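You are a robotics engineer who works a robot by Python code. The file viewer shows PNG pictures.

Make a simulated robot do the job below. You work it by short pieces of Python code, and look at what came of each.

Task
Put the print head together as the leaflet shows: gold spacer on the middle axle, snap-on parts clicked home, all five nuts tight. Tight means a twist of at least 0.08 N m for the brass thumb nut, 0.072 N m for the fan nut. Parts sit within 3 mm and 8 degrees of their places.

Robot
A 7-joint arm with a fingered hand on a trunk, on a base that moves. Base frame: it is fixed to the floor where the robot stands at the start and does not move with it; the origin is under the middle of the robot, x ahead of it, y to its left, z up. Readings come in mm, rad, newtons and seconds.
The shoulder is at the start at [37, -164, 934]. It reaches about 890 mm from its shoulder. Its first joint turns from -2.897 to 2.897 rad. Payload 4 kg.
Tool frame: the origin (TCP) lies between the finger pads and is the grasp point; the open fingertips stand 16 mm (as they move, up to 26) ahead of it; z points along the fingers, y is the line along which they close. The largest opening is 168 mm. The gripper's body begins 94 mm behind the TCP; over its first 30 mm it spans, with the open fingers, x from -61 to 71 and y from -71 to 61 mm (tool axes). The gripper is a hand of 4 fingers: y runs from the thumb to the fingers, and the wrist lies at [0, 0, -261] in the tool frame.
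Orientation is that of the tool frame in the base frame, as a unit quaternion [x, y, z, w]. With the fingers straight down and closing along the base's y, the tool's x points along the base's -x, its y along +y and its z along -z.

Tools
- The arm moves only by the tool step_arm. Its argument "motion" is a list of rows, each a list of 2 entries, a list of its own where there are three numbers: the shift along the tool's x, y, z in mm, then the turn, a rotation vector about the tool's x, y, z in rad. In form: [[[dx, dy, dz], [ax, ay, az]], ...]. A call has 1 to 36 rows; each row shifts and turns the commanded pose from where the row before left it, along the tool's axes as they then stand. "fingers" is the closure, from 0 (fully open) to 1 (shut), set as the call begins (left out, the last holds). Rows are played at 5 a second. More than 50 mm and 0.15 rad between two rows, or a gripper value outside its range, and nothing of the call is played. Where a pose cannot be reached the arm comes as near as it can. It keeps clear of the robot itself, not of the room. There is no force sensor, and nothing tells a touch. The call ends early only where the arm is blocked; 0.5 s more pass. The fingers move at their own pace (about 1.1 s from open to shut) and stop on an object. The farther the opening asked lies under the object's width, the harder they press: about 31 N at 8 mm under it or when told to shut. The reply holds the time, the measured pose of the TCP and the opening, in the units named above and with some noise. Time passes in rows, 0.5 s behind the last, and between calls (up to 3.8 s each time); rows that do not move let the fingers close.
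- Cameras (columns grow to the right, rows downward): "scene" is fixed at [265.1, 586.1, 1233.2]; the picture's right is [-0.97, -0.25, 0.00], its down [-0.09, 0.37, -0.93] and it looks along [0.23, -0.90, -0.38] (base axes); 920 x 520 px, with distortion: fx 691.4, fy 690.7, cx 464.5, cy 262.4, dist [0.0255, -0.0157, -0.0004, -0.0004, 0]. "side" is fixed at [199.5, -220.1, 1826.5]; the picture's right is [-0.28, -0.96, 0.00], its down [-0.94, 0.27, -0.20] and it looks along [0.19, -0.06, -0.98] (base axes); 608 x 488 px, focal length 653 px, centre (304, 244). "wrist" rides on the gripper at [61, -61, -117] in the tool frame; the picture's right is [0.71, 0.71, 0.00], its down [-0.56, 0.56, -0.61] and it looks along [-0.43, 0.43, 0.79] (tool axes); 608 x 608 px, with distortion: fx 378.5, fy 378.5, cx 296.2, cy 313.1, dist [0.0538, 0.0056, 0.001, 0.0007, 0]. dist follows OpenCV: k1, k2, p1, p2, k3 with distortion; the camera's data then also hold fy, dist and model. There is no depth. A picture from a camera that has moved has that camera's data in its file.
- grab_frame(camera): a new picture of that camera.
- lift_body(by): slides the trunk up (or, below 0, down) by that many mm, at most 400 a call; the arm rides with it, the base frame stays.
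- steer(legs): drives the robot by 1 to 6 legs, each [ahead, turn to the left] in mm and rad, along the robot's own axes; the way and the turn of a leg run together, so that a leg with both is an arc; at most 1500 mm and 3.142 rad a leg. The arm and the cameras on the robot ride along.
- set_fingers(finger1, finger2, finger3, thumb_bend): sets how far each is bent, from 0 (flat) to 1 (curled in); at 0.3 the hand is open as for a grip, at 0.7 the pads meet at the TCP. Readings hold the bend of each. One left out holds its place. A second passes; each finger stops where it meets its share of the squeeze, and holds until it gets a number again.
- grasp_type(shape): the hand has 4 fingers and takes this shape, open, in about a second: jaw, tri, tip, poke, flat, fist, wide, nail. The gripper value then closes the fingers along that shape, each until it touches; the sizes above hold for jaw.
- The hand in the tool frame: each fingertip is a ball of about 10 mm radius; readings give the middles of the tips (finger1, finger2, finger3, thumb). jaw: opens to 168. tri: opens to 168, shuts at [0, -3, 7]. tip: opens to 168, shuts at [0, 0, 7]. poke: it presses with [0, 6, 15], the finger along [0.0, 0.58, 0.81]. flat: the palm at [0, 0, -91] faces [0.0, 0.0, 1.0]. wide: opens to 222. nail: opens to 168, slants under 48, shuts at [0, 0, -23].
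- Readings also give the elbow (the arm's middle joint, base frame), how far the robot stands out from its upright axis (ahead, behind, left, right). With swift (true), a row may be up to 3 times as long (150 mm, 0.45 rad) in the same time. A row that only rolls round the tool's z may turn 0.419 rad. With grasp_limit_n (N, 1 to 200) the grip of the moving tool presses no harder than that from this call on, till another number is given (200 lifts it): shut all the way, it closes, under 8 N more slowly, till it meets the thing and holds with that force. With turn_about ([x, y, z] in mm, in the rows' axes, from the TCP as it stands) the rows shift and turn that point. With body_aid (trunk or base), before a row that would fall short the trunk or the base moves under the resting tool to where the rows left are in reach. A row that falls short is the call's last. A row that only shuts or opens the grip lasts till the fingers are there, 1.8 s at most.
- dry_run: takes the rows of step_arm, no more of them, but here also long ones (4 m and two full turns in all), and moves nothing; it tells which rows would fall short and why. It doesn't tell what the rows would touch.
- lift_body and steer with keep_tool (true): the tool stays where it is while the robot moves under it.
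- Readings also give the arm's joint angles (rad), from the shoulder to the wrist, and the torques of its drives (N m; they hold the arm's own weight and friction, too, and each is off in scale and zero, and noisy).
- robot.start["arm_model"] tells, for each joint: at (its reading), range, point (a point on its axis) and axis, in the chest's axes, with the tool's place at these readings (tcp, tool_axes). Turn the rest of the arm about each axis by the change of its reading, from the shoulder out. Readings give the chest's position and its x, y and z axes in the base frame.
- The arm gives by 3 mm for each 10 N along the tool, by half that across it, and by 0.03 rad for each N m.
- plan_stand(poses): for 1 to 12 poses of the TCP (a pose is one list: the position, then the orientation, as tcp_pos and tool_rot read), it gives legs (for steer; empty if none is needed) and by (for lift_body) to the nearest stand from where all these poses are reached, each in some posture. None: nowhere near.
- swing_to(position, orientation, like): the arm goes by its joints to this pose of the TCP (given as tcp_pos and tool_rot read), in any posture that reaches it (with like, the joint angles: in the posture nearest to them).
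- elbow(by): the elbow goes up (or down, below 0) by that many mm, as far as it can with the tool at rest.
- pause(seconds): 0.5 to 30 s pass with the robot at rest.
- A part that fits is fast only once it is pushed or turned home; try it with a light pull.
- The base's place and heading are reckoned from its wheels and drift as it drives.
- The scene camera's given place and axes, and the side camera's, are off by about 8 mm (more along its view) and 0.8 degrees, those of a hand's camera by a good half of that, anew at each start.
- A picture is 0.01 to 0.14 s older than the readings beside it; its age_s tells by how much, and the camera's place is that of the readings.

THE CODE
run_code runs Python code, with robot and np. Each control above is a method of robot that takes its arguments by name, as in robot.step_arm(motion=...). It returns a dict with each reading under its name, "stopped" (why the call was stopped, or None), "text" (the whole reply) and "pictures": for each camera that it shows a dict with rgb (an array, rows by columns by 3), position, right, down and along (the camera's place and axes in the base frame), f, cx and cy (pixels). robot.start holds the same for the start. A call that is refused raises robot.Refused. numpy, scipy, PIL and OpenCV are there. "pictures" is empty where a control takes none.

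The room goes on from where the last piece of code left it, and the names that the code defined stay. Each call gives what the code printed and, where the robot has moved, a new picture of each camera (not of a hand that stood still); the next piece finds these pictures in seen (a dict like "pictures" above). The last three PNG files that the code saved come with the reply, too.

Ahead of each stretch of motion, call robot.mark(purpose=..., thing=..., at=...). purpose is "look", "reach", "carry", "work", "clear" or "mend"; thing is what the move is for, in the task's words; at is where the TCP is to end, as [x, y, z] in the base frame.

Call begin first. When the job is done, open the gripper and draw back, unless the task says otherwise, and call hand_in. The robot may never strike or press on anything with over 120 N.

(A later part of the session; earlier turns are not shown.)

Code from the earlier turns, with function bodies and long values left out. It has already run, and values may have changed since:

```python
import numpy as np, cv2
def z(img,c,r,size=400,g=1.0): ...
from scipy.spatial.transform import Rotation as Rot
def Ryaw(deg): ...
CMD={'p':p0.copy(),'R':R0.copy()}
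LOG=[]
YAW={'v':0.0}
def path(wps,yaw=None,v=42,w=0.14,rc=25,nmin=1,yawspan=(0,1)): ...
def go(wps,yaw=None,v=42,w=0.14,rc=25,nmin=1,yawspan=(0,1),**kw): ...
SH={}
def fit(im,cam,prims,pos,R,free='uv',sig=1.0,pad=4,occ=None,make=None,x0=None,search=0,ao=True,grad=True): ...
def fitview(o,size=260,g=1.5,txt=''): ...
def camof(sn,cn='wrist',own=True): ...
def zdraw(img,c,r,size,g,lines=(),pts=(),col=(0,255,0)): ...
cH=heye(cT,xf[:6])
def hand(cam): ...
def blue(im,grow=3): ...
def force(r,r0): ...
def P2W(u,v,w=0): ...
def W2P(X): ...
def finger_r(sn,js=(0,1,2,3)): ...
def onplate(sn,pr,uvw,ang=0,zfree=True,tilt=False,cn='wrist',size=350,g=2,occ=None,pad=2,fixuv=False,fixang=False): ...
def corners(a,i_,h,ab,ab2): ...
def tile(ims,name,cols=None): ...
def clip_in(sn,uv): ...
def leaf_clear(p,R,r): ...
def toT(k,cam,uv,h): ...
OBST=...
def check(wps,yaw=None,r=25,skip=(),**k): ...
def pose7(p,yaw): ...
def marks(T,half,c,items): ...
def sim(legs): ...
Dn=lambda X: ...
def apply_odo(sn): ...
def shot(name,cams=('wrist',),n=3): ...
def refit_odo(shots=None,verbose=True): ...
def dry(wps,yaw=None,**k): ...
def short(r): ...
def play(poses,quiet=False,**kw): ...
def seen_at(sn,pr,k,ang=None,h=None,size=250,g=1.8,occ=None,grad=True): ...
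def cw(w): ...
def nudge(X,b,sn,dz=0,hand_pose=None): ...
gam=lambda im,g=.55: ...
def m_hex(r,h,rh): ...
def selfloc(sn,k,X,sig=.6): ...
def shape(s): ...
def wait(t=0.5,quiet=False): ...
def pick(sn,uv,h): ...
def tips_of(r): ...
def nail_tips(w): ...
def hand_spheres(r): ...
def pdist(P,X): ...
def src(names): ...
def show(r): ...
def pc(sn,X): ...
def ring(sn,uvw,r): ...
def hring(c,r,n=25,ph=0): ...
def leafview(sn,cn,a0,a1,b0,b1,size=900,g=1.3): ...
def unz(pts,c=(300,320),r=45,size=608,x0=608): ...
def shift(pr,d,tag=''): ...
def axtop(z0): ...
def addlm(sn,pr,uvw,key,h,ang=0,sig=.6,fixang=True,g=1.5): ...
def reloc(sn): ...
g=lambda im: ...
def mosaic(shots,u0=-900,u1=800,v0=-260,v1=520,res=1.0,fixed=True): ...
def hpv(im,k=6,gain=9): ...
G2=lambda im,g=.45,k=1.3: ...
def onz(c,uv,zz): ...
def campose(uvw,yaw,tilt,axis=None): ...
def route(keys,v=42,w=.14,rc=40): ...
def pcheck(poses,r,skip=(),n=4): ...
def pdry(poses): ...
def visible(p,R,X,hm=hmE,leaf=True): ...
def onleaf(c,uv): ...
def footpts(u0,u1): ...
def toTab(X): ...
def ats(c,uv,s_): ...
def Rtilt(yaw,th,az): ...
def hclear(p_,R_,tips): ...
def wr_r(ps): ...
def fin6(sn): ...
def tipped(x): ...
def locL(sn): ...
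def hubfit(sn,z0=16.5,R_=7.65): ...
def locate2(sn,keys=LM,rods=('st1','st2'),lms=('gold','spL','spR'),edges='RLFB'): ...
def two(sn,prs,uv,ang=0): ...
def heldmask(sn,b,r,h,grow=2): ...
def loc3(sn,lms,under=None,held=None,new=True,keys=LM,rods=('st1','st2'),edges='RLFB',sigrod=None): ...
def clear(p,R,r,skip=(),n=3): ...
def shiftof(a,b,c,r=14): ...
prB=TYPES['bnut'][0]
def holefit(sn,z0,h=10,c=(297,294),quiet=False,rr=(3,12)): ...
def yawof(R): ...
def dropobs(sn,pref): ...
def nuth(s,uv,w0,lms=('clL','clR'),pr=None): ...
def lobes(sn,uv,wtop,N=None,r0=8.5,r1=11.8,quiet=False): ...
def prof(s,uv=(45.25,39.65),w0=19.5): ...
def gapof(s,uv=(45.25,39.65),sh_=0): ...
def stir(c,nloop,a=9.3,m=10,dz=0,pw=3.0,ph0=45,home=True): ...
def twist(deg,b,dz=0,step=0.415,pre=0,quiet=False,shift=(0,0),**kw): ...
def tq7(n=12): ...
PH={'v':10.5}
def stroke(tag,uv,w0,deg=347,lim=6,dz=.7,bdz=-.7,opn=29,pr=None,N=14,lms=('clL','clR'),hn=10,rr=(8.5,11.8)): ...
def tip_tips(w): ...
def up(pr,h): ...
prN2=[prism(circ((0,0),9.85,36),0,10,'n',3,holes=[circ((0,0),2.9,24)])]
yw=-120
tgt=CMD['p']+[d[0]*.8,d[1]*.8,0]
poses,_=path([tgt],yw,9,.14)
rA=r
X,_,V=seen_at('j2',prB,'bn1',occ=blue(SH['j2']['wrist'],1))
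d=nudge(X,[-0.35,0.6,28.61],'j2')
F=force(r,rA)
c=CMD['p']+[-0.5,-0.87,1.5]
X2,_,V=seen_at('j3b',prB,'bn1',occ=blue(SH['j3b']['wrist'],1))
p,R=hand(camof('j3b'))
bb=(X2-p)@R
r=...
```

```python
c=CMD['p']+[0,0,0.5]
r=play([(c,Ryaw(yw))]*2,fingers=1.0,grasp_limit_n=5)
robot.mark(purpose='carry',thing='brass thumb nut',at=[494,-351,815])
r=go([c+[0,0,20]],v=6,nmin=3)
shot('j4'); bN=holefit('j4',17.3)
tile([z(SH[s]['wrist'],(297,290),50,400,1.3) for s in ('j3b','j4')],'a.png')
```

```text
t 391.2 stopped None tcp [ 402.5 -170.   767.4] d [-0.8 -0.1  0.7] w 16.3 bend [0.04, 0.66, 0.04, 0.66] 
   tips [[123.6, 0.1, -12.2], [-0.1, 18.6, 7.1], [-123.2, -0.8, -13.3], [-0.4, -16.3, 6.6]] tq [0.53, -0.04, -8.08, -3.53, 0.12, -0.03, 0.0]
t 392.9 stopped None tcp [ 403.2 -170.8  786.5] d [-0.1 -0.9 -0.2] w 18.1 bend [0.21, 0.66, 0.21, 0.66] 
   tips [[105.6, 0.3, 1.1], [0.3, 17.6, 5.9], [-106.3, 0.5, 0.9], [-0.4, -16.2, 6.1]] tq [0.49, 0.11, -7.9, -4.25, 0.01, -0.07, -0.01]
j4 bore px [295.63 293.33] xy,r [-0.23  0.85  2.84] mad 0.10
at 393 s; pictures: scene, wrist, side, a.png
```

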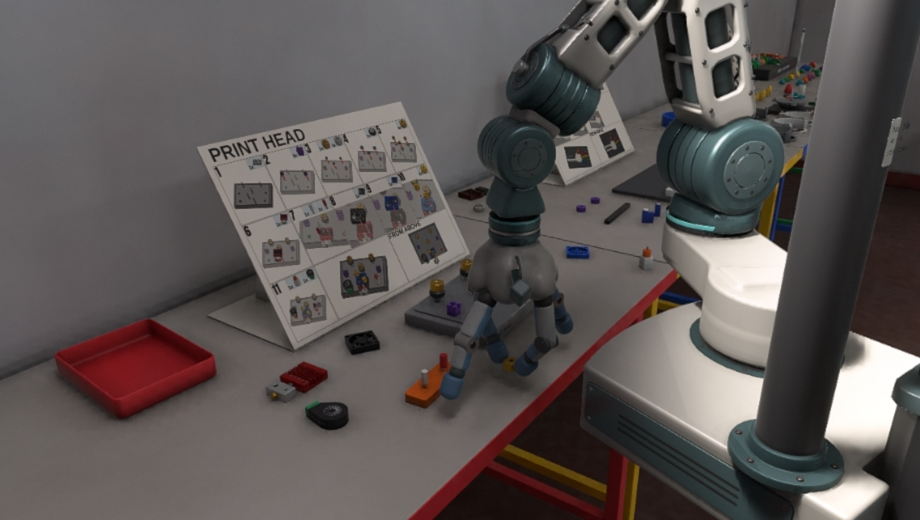

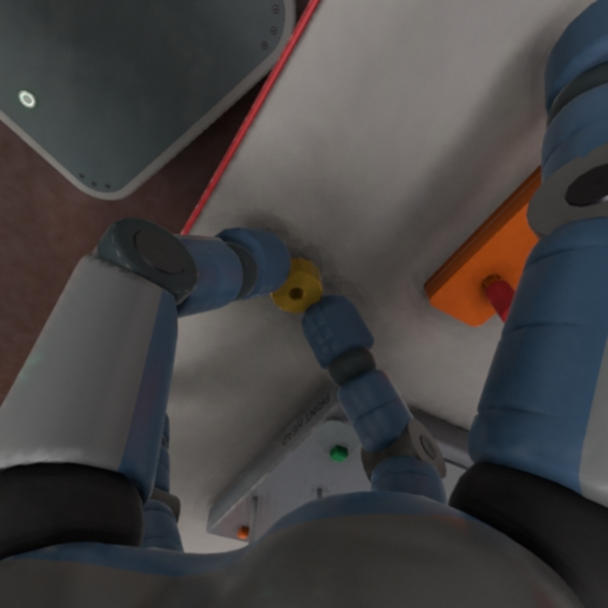

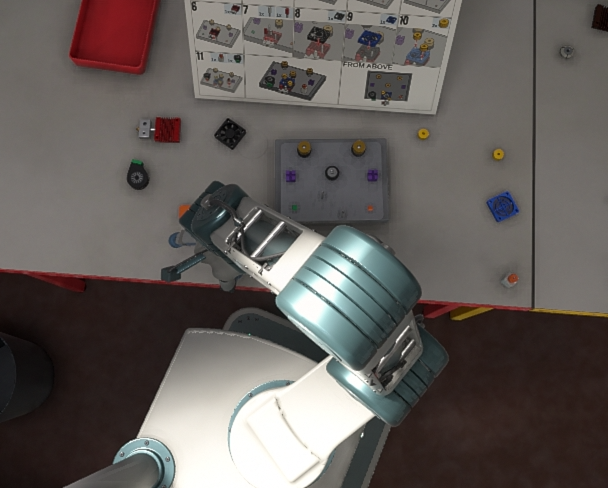

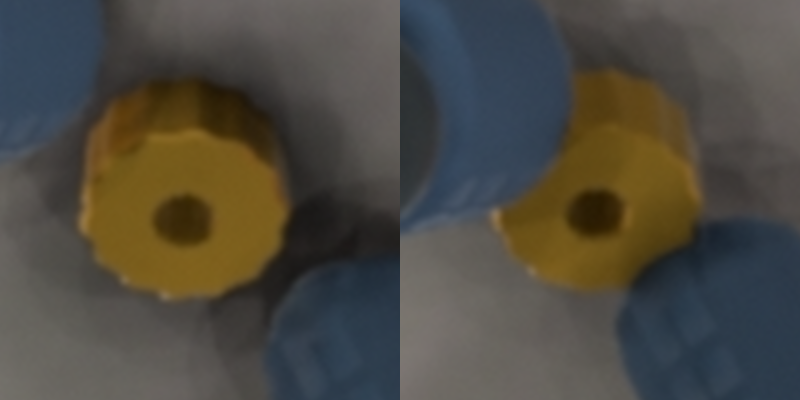

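```python
print([(L['r']['time_s'],L['r']['bend'][0],L['r']['grip_width']) for L in LOG if L['r'].get('shape')=='nail'][:45])
def tip_tips(w,sp=(124,-13)): return np.array([[sp[0],0,sp[1]],[0,w/2+9.5,7],[-sp[0],0,sp[1]],[0,-w/2-9.5,7]])
for sp in ((124,-13),(106,1),(94,7)):
    res={}
    for y in range(26,-102,-4):
        for d_,nm in clear(P2W(0,0,34.5),Ryaw(y),tip_tips(16,sp),('axM','whM'),6): res[nm]=min(res.get(nm,99),d_)
    print(sp,sorted((v,k) for k,v in res.items())[:7])
im=SH['j4']['wrist']
mk=lambda x:(prN2,[x[0],x[1],x[2]],Rot.from_rotvec(np.radians([x[3],x[4],0])).as_matrix()@np.diag([1,-1,-1]))
o=fit(im,cH,*mk([-.2,.8,17.3,0,0]),make=lambda x:mk([x[0],x[1],17.3,x[2],x[3]]),x0=([-.2,.8,0,0],[.1,.1,1,1]),ao=False,occ=blue(im,1),pad=3,grad=True); print(o['x'],o['rms']); tile([fitview(o,300,1.6,'j4')],'a.png')
```

```text
[(100.8, 0.09, 167.7), (102.5, 0.05, 55.7), (104.0, 0.04, 20.4), (106.3, 0.04, 20.4), (107.6, 0.04, 20.4), (108.6, 0.0, 20.4), (109.8, 0.0, 20.4), (111.1, 0.0, 8.0), (112.4, 0.16, 5.6), (113.8, 0.23, 4.9), (122.0, 0.05, 45.2), (126.6, 0.05, 25.0), (128.4, 0.0, 25.0), (129.3, 0.0, 25.0), (130.6, 0.0, 7.9), (131.9, 0.15, 6.4), (140.2, 0.05, 44.4), (141.5, 0.05, 44.6), (145.9, 0.05, 167.4), (149.5, 0.05, 167.4), (153.1, 0.05, 167.4), (173.6, 0.09, 167.6), (175.7, 0.05, 31.4), (177.0, 0.03, 24.6), (178.5, 0.0, 24.6), (179.4, 0.0, 24.6), (180.7, 0.0, 7.5), (182.2, 0.14, 5.8), (191.7, 0.05, 45.3), (194.6, 0.05, 45.0)]
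(124, -13) [(5.5, 'st1'), (9.6, 'nutL'), (9.6, 'nutR'), (15.4, 'whL'), (15.4, 'whR'), (15.5, 'plate'), (16.4, 'axL')]
(106, 1) [(5.5, 'st1'), (9.6, 'nutL'), (9.6, 'nutR'), (14.0, 'st2'), (15.4, 'whL'), (15.4, 'whR'), (15.5, 'plate')]
(94, 7) [(4.0, 'st2'), (5.5, 'st1'), (9.6, 'nutL'), (9.6, 'nutR'), (9.6, 'purpL'), (11.8, 'purpR'), (12.2, 'green')]
[ 1.18  1.21 -1.17  8.58] 7.949454588851789
at 393 s; pictures: a.png
```

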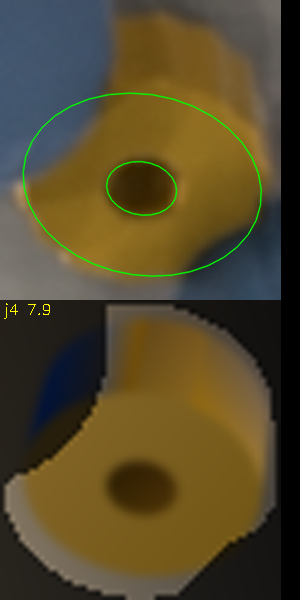

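```python
OBST.pop('bn1',None); UM=(0.2,-0.35); bN=np.array([1.1,1.2,17.3])
yw=24; Tm=P2W(*UM,33); tgt=Tm-Ryaw(yw)@bN-np.array([-0.8,1.3,-1.7])
p0=CMD['p'].copy()
poses,y1=path([p0+[5,-3,50],[465,-260,856],tgt+[3,14,30],tgt+[0,0,14],tgt],yw,33,0.148,16,1,(0.1,0.85)); print(tgt,len(poses),pcheck(poses,tip_tips(16,(100,5)),skip=('axM',),n=5))
t=pdry(poses); print(t)
if t.startswith('every'):
    r=play(poses); YAW['v']=yw; rA=r; print(r['joint angles'])
    shot('j5'); holefit('j5',17.3)
    def nutfit(sn,z0,x0=(0.5,1,0,5),pr=prN2):
        im=SH[sn]['wrist']; mk=lambda x:(pr,[x[0],x[1],z0],Rot.from_rotvec(np.radians([x[2],x[3],0])).as_matrix()@np.diag([1,-1,-1]))
        o=fit(im,cH,*mk(list(x0)),make=mk,x0=(list(x0),[.1,.1,1,1]),ao=False,occ=blue(im,1),pad=3,grad=True); print(sn,'held nut',o['x'],'rms %.1f'%o['rms']); return o['x'],fitview(o,250,1.6,sn)
    x,v=nutfit('j5',17.3); bN=np.array([x[0],x[1],17.3])
    p,R,V=loc3('j5',('nutR','nutL','clR','clL'),None,None,new=False,rods=())
    print('nudge',nudge(P2W(*UM,31.5),bN,'j5'))
    tile([zdraw(SH['j5']['wrist'],(297,280),50,500,1.5,[ring('j5',(*UM,19.5),7.65),hring(bN,10)]),v]+V,'a.png')
```

```text
[ 495.99 -352.83  825.  ] 25 [(11.2, 'st1'), (13.3, 'whM'), (17.2, 'nutR'), (28.8, 'st2'), (30.5, 'holder')]
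every row is in reach
t 398.4 stopped None tcp [ 495.4 -354.   827.3] d [-0.6 -1.2  2.3] w 17.7 bend [0.23, 0.66, 0.23, 0.66] 
   tips [[103.1, 0.0, 2.8], [0.3, 17.6, 5.9], [-102.4, -0.5, 2.6], [-0.4, -16.2, 6.1]] tq [0.1, 0.45, -10.01, -5.45, 0.15, 0.0, -0.05]
[0.649, -1.258, 0.269, 2.049, 0.016, 0.824, -2.073]
j5 bore px [296.5  293.31] xy,r [0.02 1.09 2.88] mad 0.07
j5 held nut [0.43 1.38 0.06 2.94] rms 13.9
j5 hand [ 495.68 -351.33  825.98] off [-0.31  1.49  0.98] tilt [ -1. -10.] {'orange': [0.2, 0.2], 'green': [-0.5, -0.1], 'axR@12': [-0.3, -0.1], 'axL@12': [-1.2, -0.3], 'purpR': [-0.1, -0.1]}
nudge [-1.01 -0.46 -4.17]
at 398 s; pictures: scene, wrist, side, a.png
```

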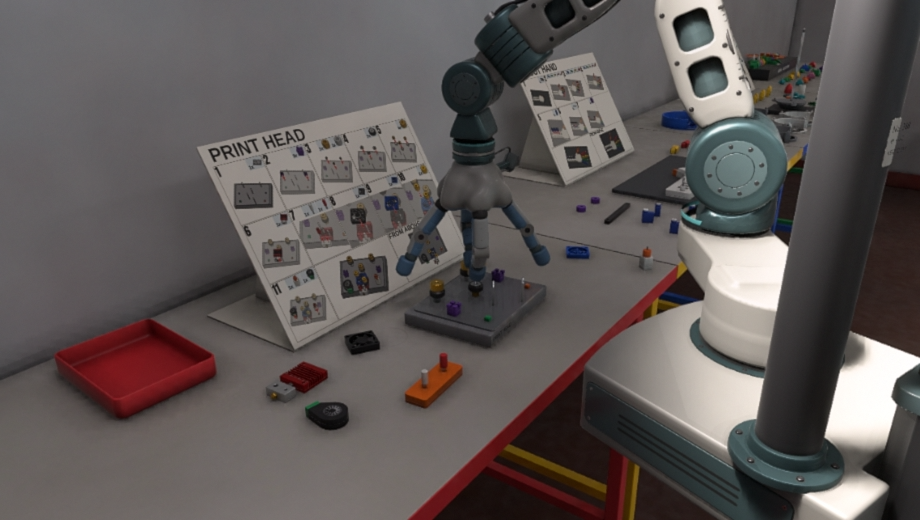

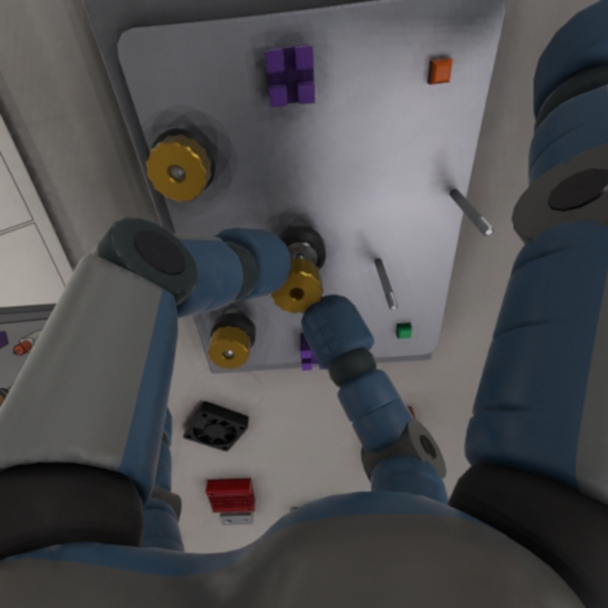

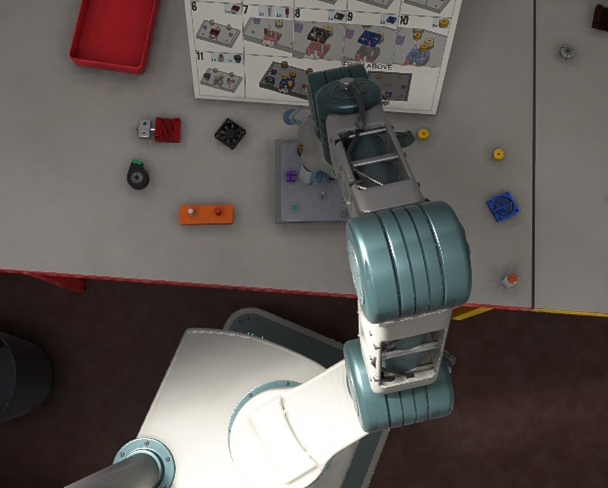

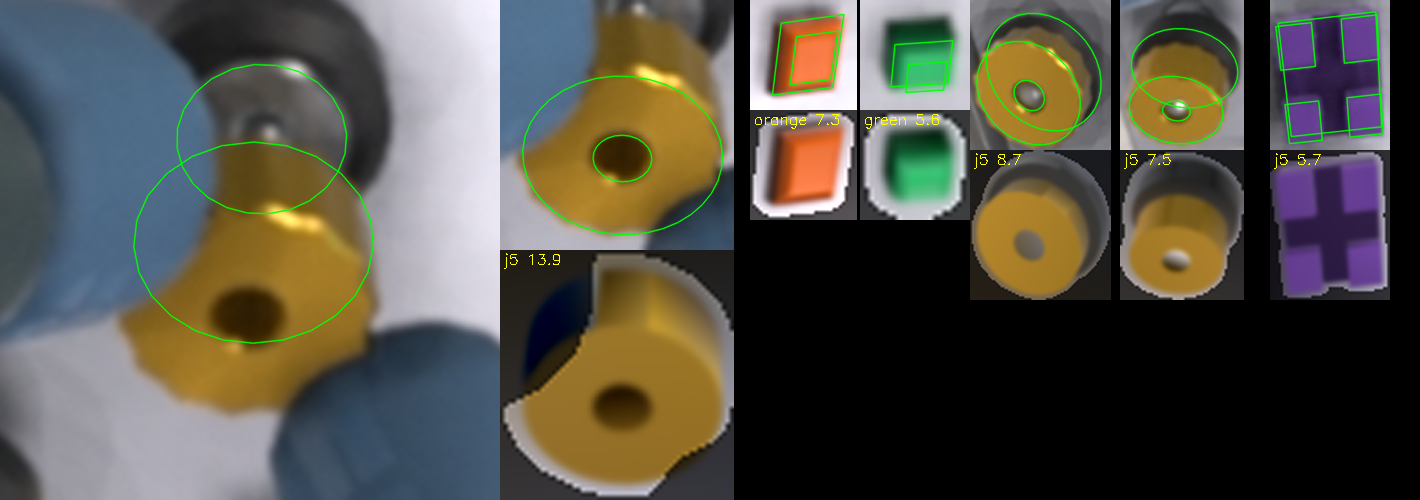

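```python
d=nudge(P2W(*UM,31.3),bN,'j5')
r=go([CMD['p']+[d[0]*.65,d[1]*.65,d[2]*.9]],v=3,nmin=2)
shot('j6'); x,v=nutfit('j6',17.3,x); bN=np.array([x[0],x[1],17.3])
p,R,V=loc3('j6',('nutR','nutL','clR','clL'),None,None,new=False,rods=())
print('nudge',nudge(P2W(*UM,30.5),bN,'j6'),'F',force(r,rA))
tile([zdraw(SH['j6']['wrist'],(297,280),50,500,1.5,[ring('j6',(*UM,19.5),7.65),hring(bN,9.85)]),v],'a.png')
```

```text
t 399.1 stopped None tcp [ 494.4 -353.1  822.6] d [-0.9  0.   1.5] w 17.7 bend [0.23, 0.66, 0.23, 0.66] 
   tips [[103.1, 0.0, 2.8], [0.3, 17.6, 5.9], [-102.4, -0.5, 2.6], [-0.4, -16.2, 6.1]] tq [0.75, -0.06, -10.12, -4.96, 0.09, -0.15, 0.0]
j6 held nut [0.46 1.28 0.62 4.33] rms 13.4
j6 hand [ 495.17 -351.89  821.43] off [-0.17  1.24  0.36] tilt [-3. -9.] {'orange': [0.2, 0.1], 'green': [-0.5, 0.1], 'axR@12': [-0.8, 0.2], 'axL@12': [-1.1, 0.1], 'purpR': [-0.2, 0.0], 'purpL': [0.2, -1.4]}
nudge [-0.47  0.18 -0.62] F [ 1.16 -0.12 -0.69]
at 399 s; pictures: scene, wrist, side, a.png
```

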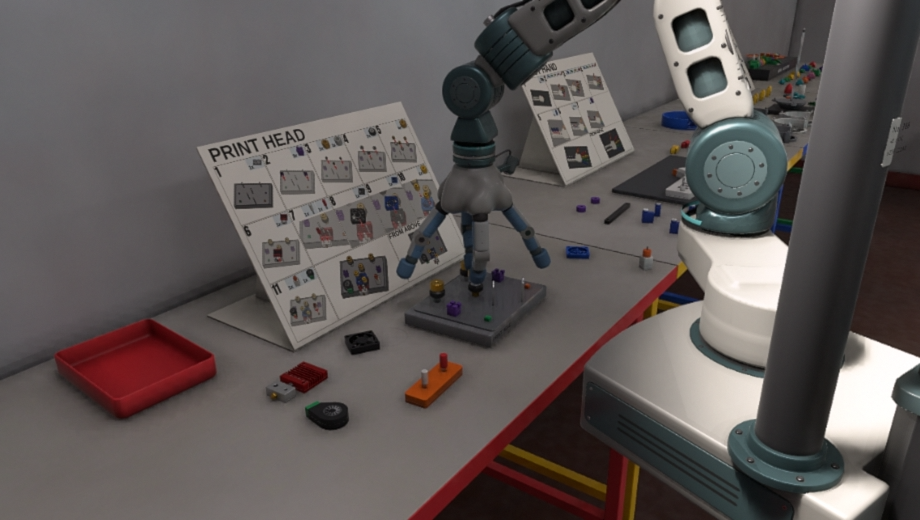

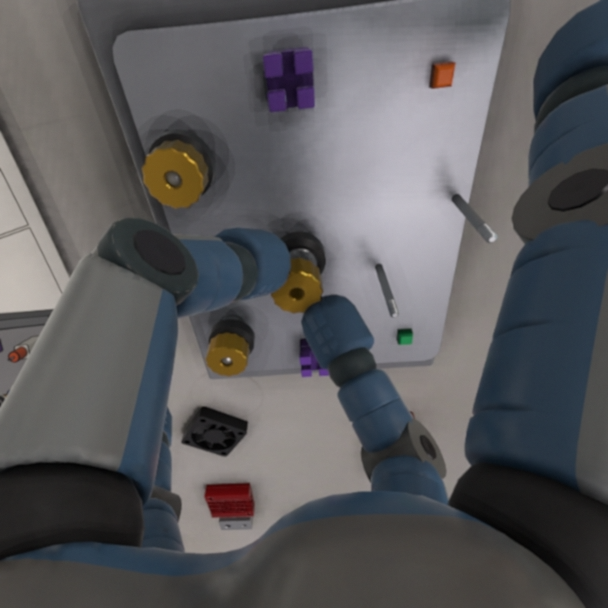

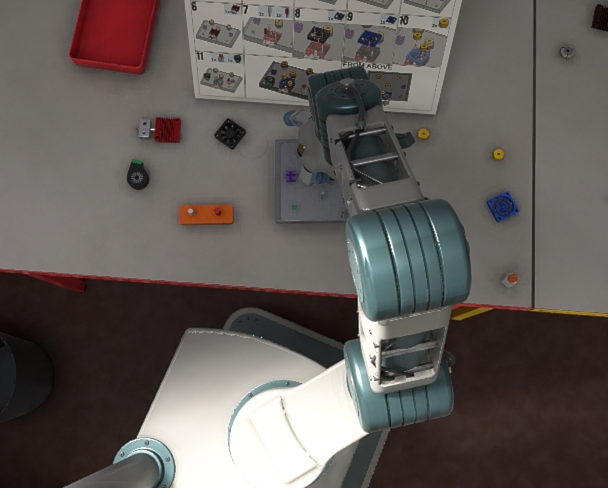

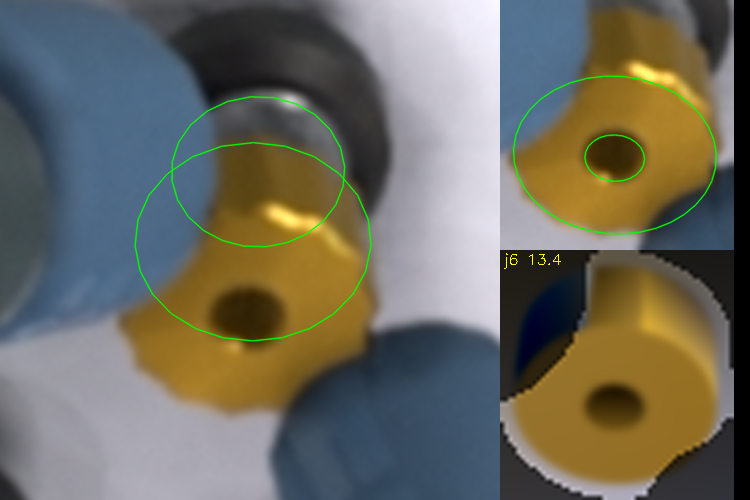

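```python
c=CMD['p']+[-0.1,0.2,0]; Rr=Ryaw(yw)
r=play([(c+[0,0,-1],Rr),(c+[0,0,-2.5],Rr),(c+[0,0,-4],Rr)])
shot('j7'); x,v=nutfit('j7',17.3,x); bN=np.array([x[0],x[1],17.3])
p,R,V=loc3('j7',('nutR','nutL','clR'),None,None,new=False,rods=())
print('base',W2P(p+R@bN),'F',force(r,rA))
tile([z(SH['j7']['wrist'],(297,280),50,400,1.5),v],'a.png')
```

```text
t 400.0 stopped None tcp [ 494.4 -353.   819.8] d [-0.8 -0.1  2.7] w 17.7 bend [0.23, 0.66, 0.23, 0.66] 
   tips [[103.1, 0.0, 2.8], [0.3, 17.6, 5.9], [-102.4, -0.5, 2.6], [0.2, -16.0, 6.3]] tq [0.87, -0.14, -10.5, -4.75, 0.1, -0.15, 0.03]
j7 held nut [ 0.65  1.34 -0.08  5.84] rms 12.2
j7 hand [ 494.85 -351.41  817.25] off [-0.39  1.52  0.18] tilt [-2. -8.] {'orange': [0.2, 0.2], 'green': [-0.5, 0.0], 'axR@12': [-0.8, 0.3], 'axL@12': [-1.1, -0.2], 'purpR': [-0.2, 0.1]}
base [-0.07 -0.45 26.94] F [ 1.93 -0.26 -1.95]
at 400 s; pictures: scene, wrist, side, a.png
```

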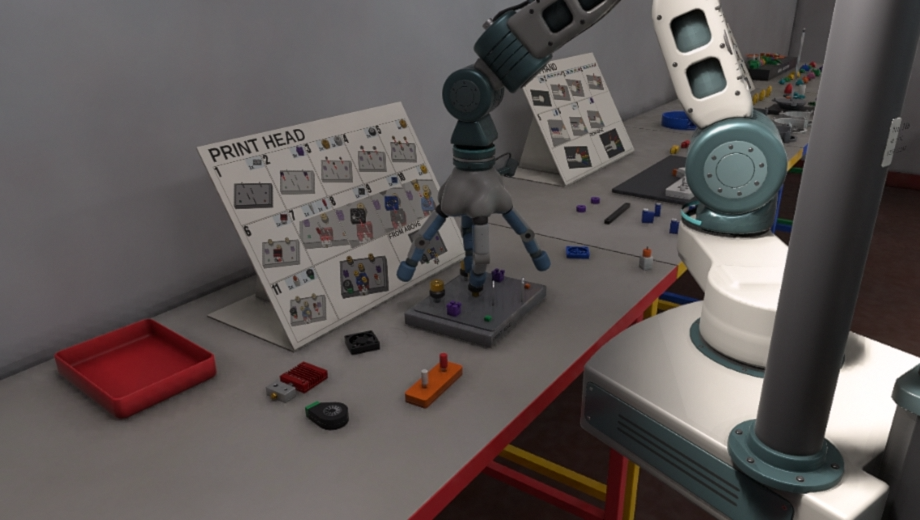

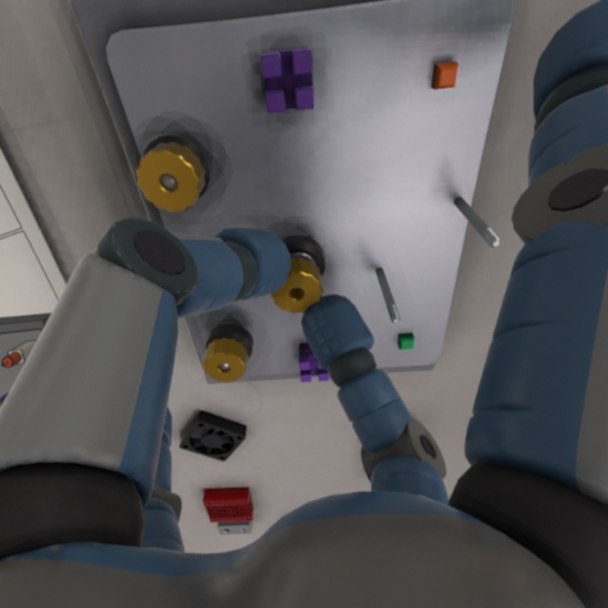

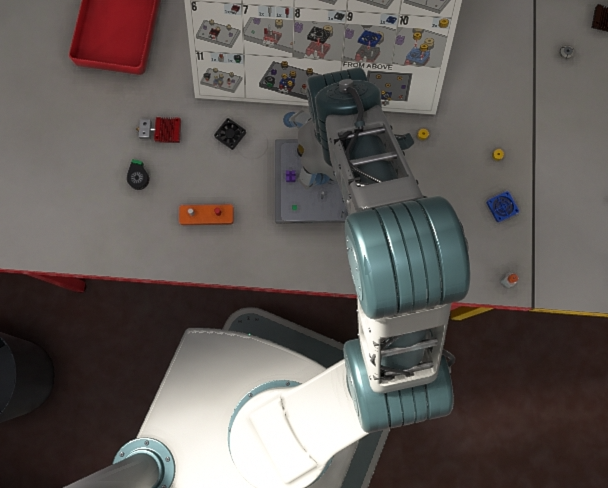

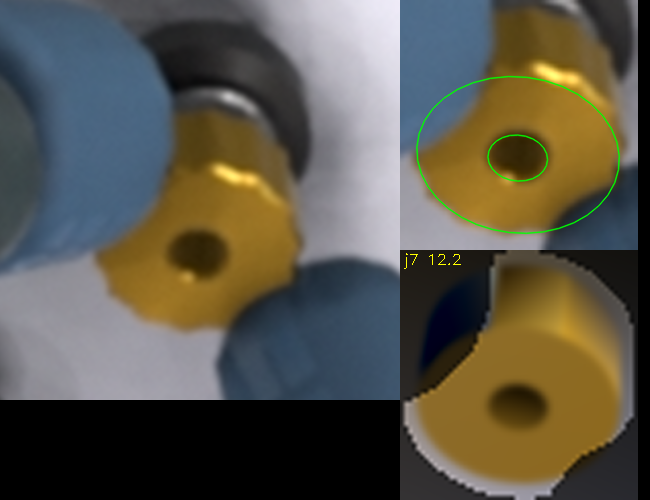

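```python
c=CMD['p']+[-0.1,-0.1,0]
r=play([(c+[0,0,-1.5],Rr),(c+[0,0,-3.2],Rr),(c+[0,0,-4.4],Rr)]); F=force(r,rA)
shot('j8'); x,v=nutfit('j8',17.0,x); bN=np.array([x[0],x[1],17.0])
p,R,V=loc3('j8',('nutR','nutL','clR'),None,None,new=False,rods=())
print('base',W2P(p+R@bN),'F',F)
tile([z(SH['j8']['wrist'],(297,280),50,400,1.5),v],'a.png')
```

```text
t 400.9 stopped None tcp [ 493.8 -353.9  815.2] d [-1.3 -0.9  2.5] w 17.7 bend [0.23, 0.66, 0.23, 0.66] 
   tips [[103.1, 0.0, 2.8], [0.3, 17.6, 5.9], [-102.4, -0.5, 2.6], [0.2, -16.0, 6.3]] tq [0.74, -0.23, -9.65, -4.72, 0.07, -0.43, 0.01]
j8 held nut [ 0.66  1.46 -0.65  5.51] rms 13.9
j8 hand [ 494.77 -351.37  813.74] off [-0.37  1.65  1.07] tilt [-2. -9.] {'orange': [0.1, -0.1], 'green': [-0.3, 0.0], 'axR@12': [-0.7, 0.4], 'axL@12': [-0.9, -0.2], 'purpR': [-0.1, 0.1]}
base [-0.17 -0.62 23.73] F [ 0.61 -0.17  1.11]
at 401 s; pictures: scene, wrist, side, a.png
```

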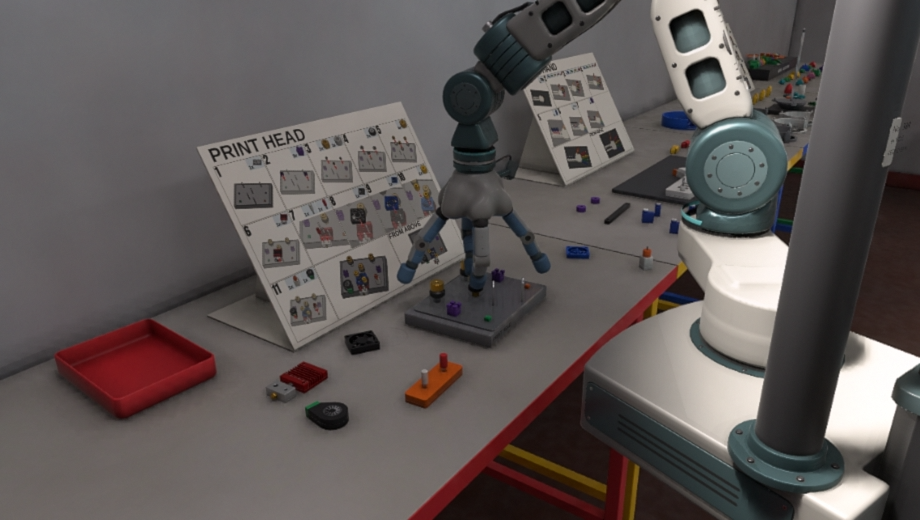

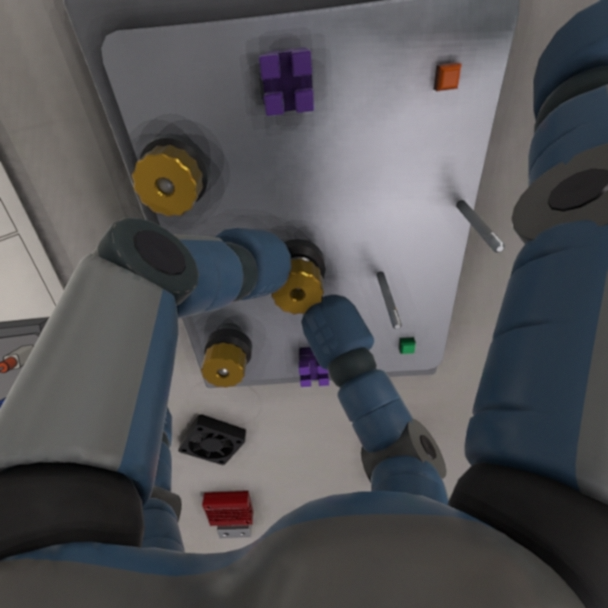

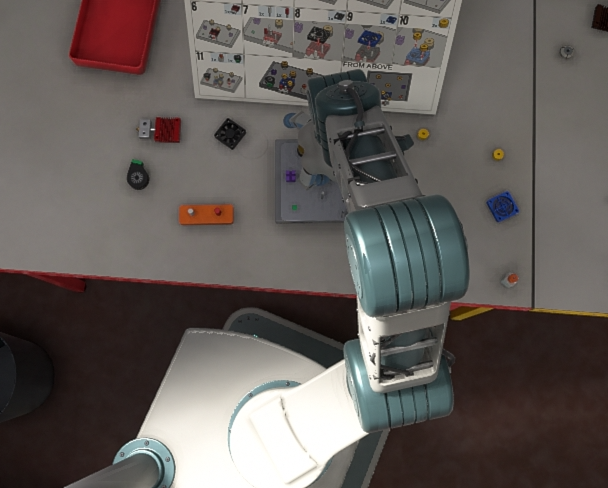

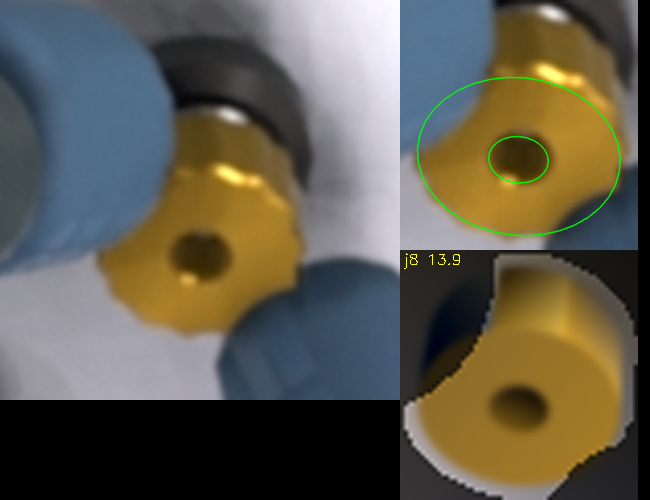

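```python
robot.mark(purpose='work',thing='brass thumb nut',at=[494,-351,808])
c=CMD['p'].copy()
r=play([(c,Rr),(c+[0,0,-2.5],Rr),(c+[0,0,-4],Rr)],fingers=cw(28),grasp_limit_n=30)
shot('j9'); p,R,V=loc3('j9',('nutR','nutL','clR'),None,None,new=False,rods=())
y,v=onplate('j9',prN2,(*UM,25),zfree=True,fixang=True,fixuv=True,tilt=True,size=250,g=1.5,occ=blue(SH['j9']['wrist'],1),pad=3)
PH['v']=lobes('j9',UM,y[2]+10,N=14); print('axle in hand',(P2W(*UM,y[2]+8)-p)@R)
tile([z(SH['j9']['wrist'],(297,285),45,400,1.5),v],'a.png')
```

```text
t 402.6 stopped None tcp [ 494.4 -354.1  809.6] d [-0.7 -1.1  0.9] w 28.7 bend [0.05, 0.64, 0.06, 0.63] 
   tips [[123.5, 0.4, -12.2], [-0.1, 22.5, 5.7], [-122.7, 0.2, -12.2], [0.1, -22.8, 5.8]] tq [0.72, -0.04, -10.63, -4.86, 0.09, -0.09, -0.01]
j9 hand [ 494.78 -351.46  808.79] off [-0.35  1.57  0.12] tilt [-4. -9.] {'orange': [0.3, 0.1], 'green': [-0.5, -0.0], 'axR@12': [-0.7, 0.4], 'axL@12': [-1.2, -0.1], 'purpR': [-0.2, -0.0]}
j9 wrist uvw [ 0.2  -0.35 24.34] yaw/tilt [ 0.   -0.23  1.34] sd [0.21 0.54 0.99] rms 12.4
j9 lobes 14 amp 0.19 phase 12.3 r,du,dv [10.09  0.22  0.08] n 180
axle in hand [0.73 1.   3.44]
at 403 s; pictures: scene, wrist, side, a.png
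```

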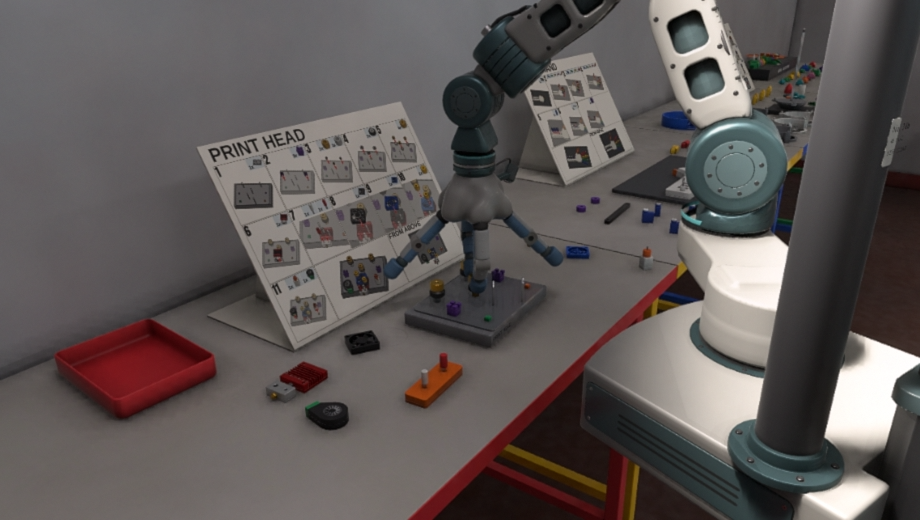

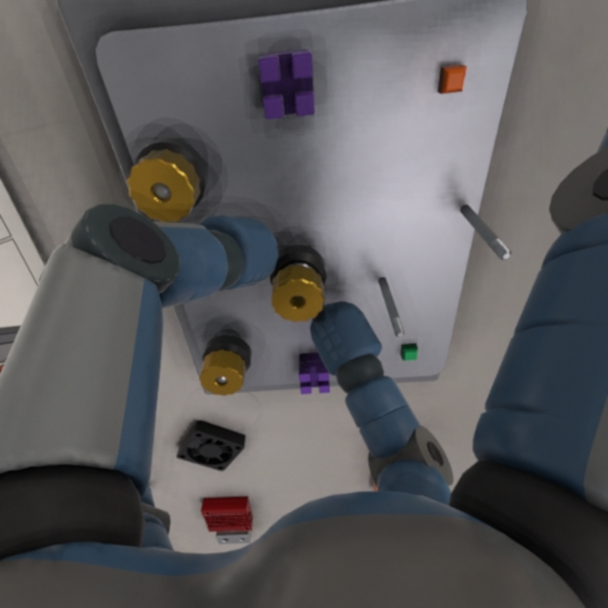

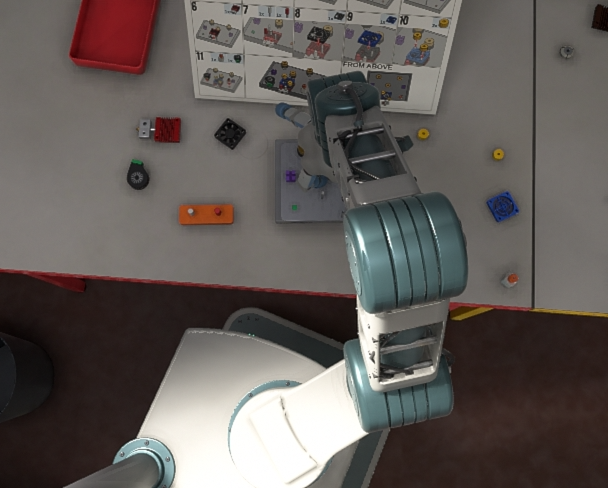

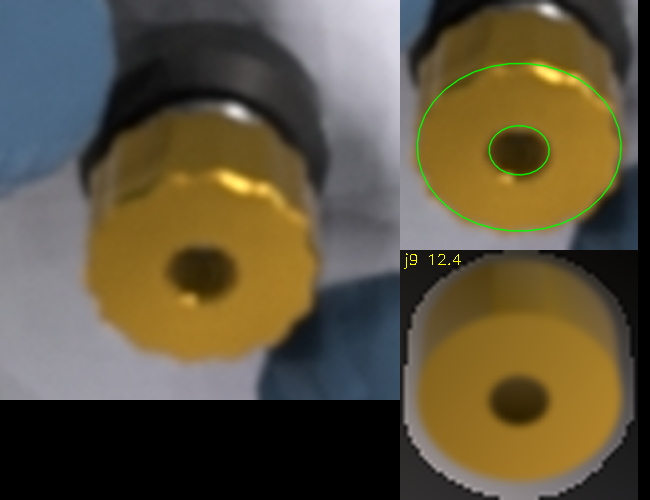

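```python
bT=np.array([-0.1,0.9,0]); sh=(Ryaw(24)@np.array([0.8,0.1,0]))[:2]
def strokeM(tag,w0,dz=.3,bdz=-.2,lim=6,shift=(0,0),deg=124):
    import io,contextlib
    r=twist(deg,bT,dz=dz,pre=1,fingers=1.0,grasp_limit_n=lim,shift=shift,quiet=True); T=r['joint torques'][6]; wd=r['grip_width']
    if abs(T)>0.075: shot(tag+'g'); print('held',T); return None,T
    r=twist(-deg,bT,dz=bdz,pre=1,fingers=cw(27),grasp_limit_n=30,quiet=True); shot(tag)
    with contextlib.redirect_stdout(io.StringIO()): w_,p,R=nuth(tag,UM,w0,('nutR','nutL','clR'),prN2)
    ph=lobes(tag,UM,w_+10,N=14,quiet=True); per=360/14; slip=(ph-(PH['v']-deg)+per/2)%per-per/2; PH['v']=ph
    print(r['time_s'],tag,'T',T,'w',wd,'nut base %.2f lobe lag %.1f'%(w_,slip),'axle in hand',(P2W(*UM,w_+8)-p)@R); return w_,T
w_,T=strokeM('j10',24.3,dz=1.8,bdz=-1.0,shift=sh)
for i in range(2): w_,T=strokeM('j%d'%(11+i),w_-.2)
tile([z(SH[s]['wrist'],(297,285),45,400,1.5) for s in ('j9','j12')],'a.png')
```

```text
407.7 j10 T 0.04 w 17.3 nut base 23.91 lobe lag 0.4 axle in hand [-0.77  1.27  2.73]
412.8 j11 T 0.04 w 17.4 nut base 23.58 lobe lag -0.7 axle in hand [0.09 0.83 2.25]
417.8 j12 T -0.04 w 17.4 nut base 23.35 lobe lag 5.4 axle in hand [-0.22  0.98  2.23]
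at 418 s; pictures: scene, wrist, side, a.png
```

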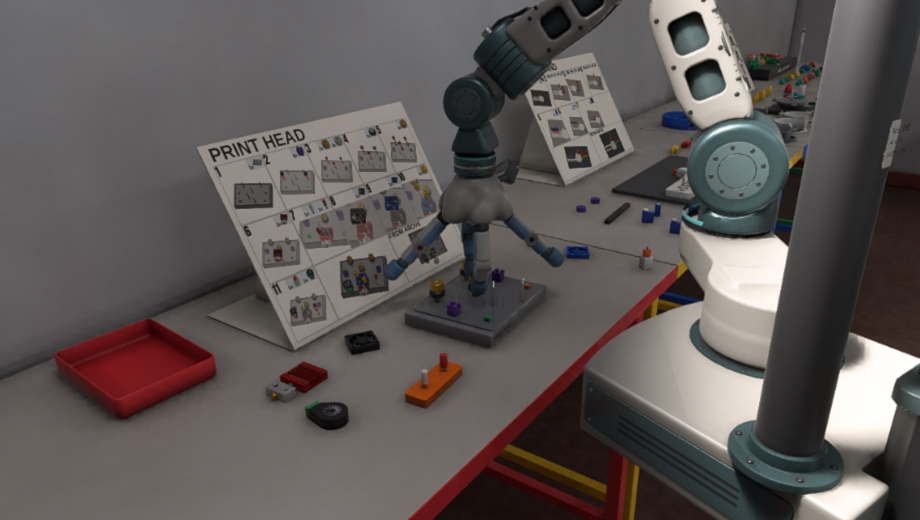

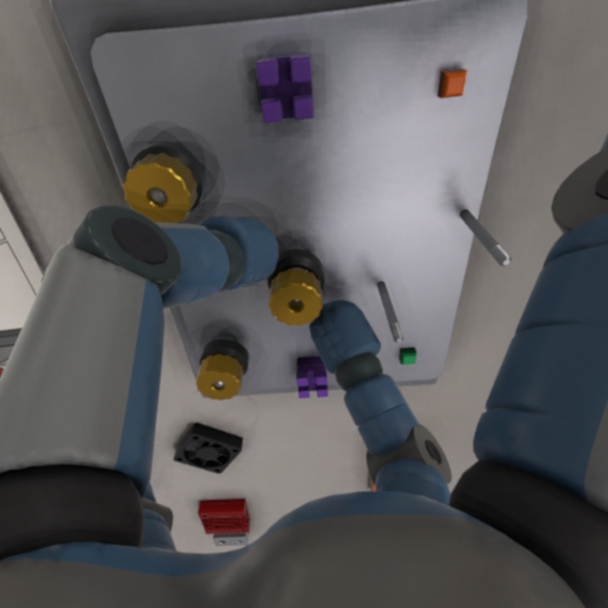

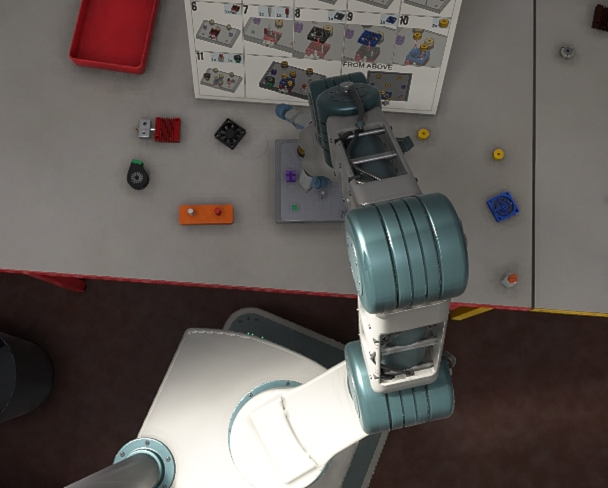

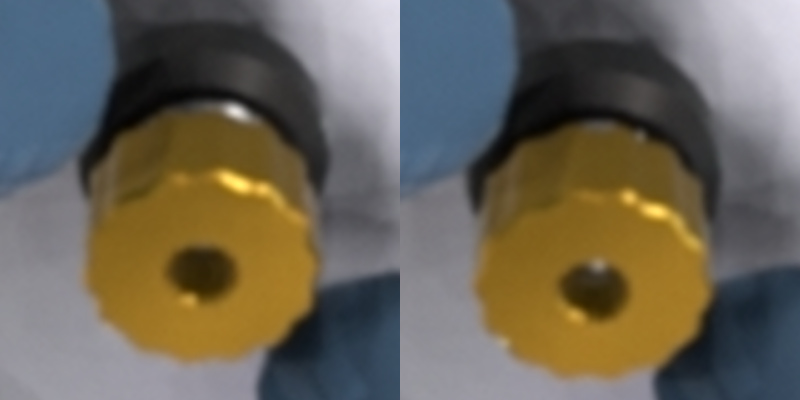

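```python
hist=[w_]
for i in range(13):
    w1,T=strokeM('j%d'%(13+i),w_-.27,dz=.25,bdz=-.3,lim=6 if w_>21.2 else 12)
    if w1 is None: print([wait(.5,True)['joint torques'][6] for _ in range(2)]); break
    w_=w1; hist.append(w_)
    if len(hist)>3 and hist[-3]-hist[-1]<0.15: break
last=list(SH)[-1]; print(last,YAW); tile([z(SH[s]['wrist'],(297,285),45,400,1.5) for s in ('j12',list(SH)[-2],last)],'a.png')
```

```text
422.8 j13 T -0.04 w 17.5 nut base 23.03 lobe lag 4.6 axle in hand [-0.23  0.79  3.65]
427.6 j14 T -0.04 w 14.0 nut base 22.87 lobe lag -1.1 axle in hand [-0.17  0.97  3.82]
432.4 j15 T 0.03 w 16.0 nut base 22.59 lobe lag 1.9 axle in hand [0.23 0.9  5.79]
436.9 j16 T 0.03 w 16.5 nut base 22.27 lobe lag 9.2 axle in hand [0.05 0.98 4.95]
441.7 j17 T -0.02 w 15.8 nut base 21.84 lobe lag -0.2 axle in hand [0.22 0.71 5.36]
446.7 j18 T 0.04 w 19.1 nut base 21.77 lobe lag 2.3 axle in hand [-0.01  1.3   6.8 ]
451.6 j19 T 0.01 w 18.2 nut base 21.46 lobe lag 6.2 axle in hand [-0.43  2.22  7.44]
456.9 j20 T -0.04 w 18.1 nut base 21.23 lobe lag 0.2 axle in hand [0.13 1.36 7.71]
held 0.11
[0.03, 0.05]
j21g {'v': -100}
at 461 s; pictures: scene, wrist, side, a.png
```

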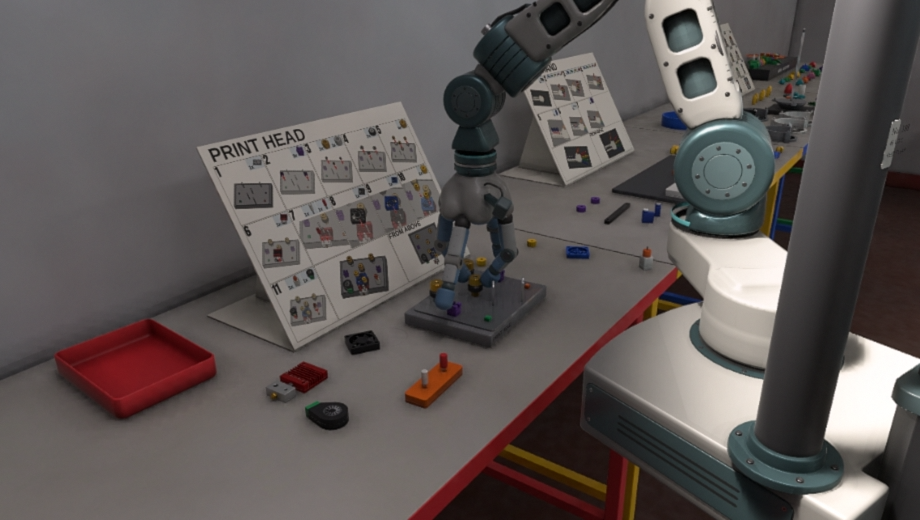

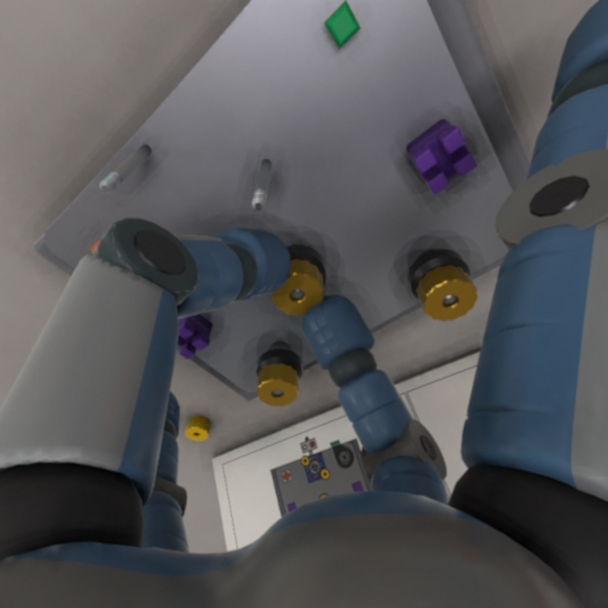

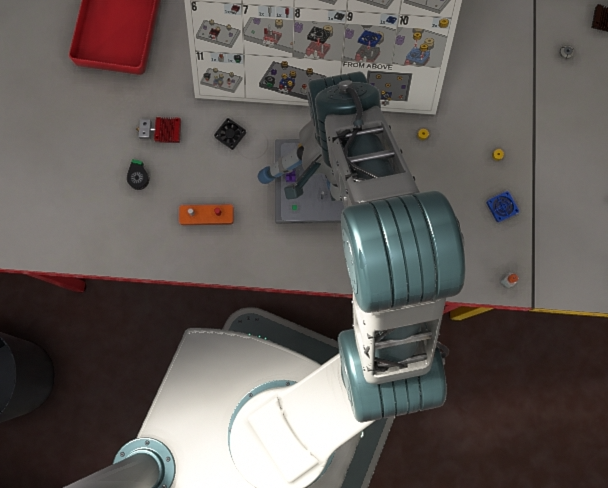

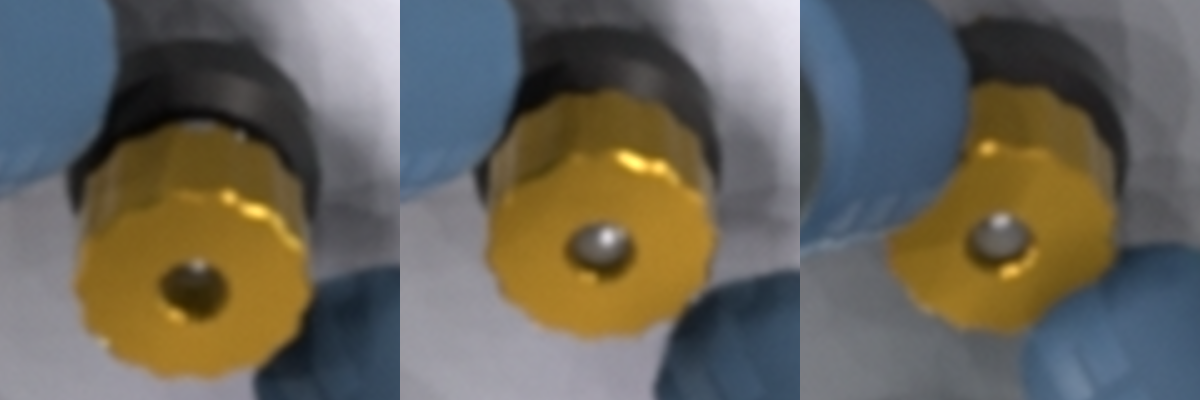

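```python
r=twist(-124,bT,dz=2.2,pre=1,fingers=cw(27),grasp_limit_n=30,quiet=True); shot('j21')
w_,p,R=nuth('j21',UM,21,('nutR','nutL','clR'),prN2); ph=lobes('j21',UM,w_+10,N=14); print('lag',(ph-(PH['v']-124)+12.86)%25.71-12.86,'axle in hand',(P2W(*UM,w_+8)-p)@R); PH['v']=ph
for i in range(3):
    w1,T=strokeM('j%d'%(22+i),w_-.27,dz=.25,bdz=-.1,lim=12,deg=116)
    if w1 is None: print([wait(.5,True)['joint torques'][6] for _ in range(2)]); break
    w_=w1
last=list(SH)[-1]; print(last,YAW); tile([z(SH[s]['wrist'],(297,285),45,400,1.5) for s in (list(SH)[-2],last)],'a.png')
```

```text
j21 hand [ 493.66 -351.75  808.3 ] off [-0.7   1.51  2.68] tilt [-3. -4.] {'orange': [0.1, 0.0], 'green': [-0.4, 0.0], 'axR@12': [-1.2, 0.3], 'axL@12': [-1.2, -0.2], 'purpR': [-0.3, 0.0]}
j21 wrist uvw [ 0.2  -0.35 21.02] yaw/tilt [0. 0. 0.] sd [0.1] rms 9.7
j21 lobes 14 amp 0.16 phase 3.6 r,du,dv [10.04  0.07  0.04] n 180
lag 11.121295905912348 axle in hand [-0.42  0.8   6.28]
held 0.09
[0.08, 0.09]
j22g {'v': -92}
at 467 s; pictures: scene, wrist, side, a.png
```

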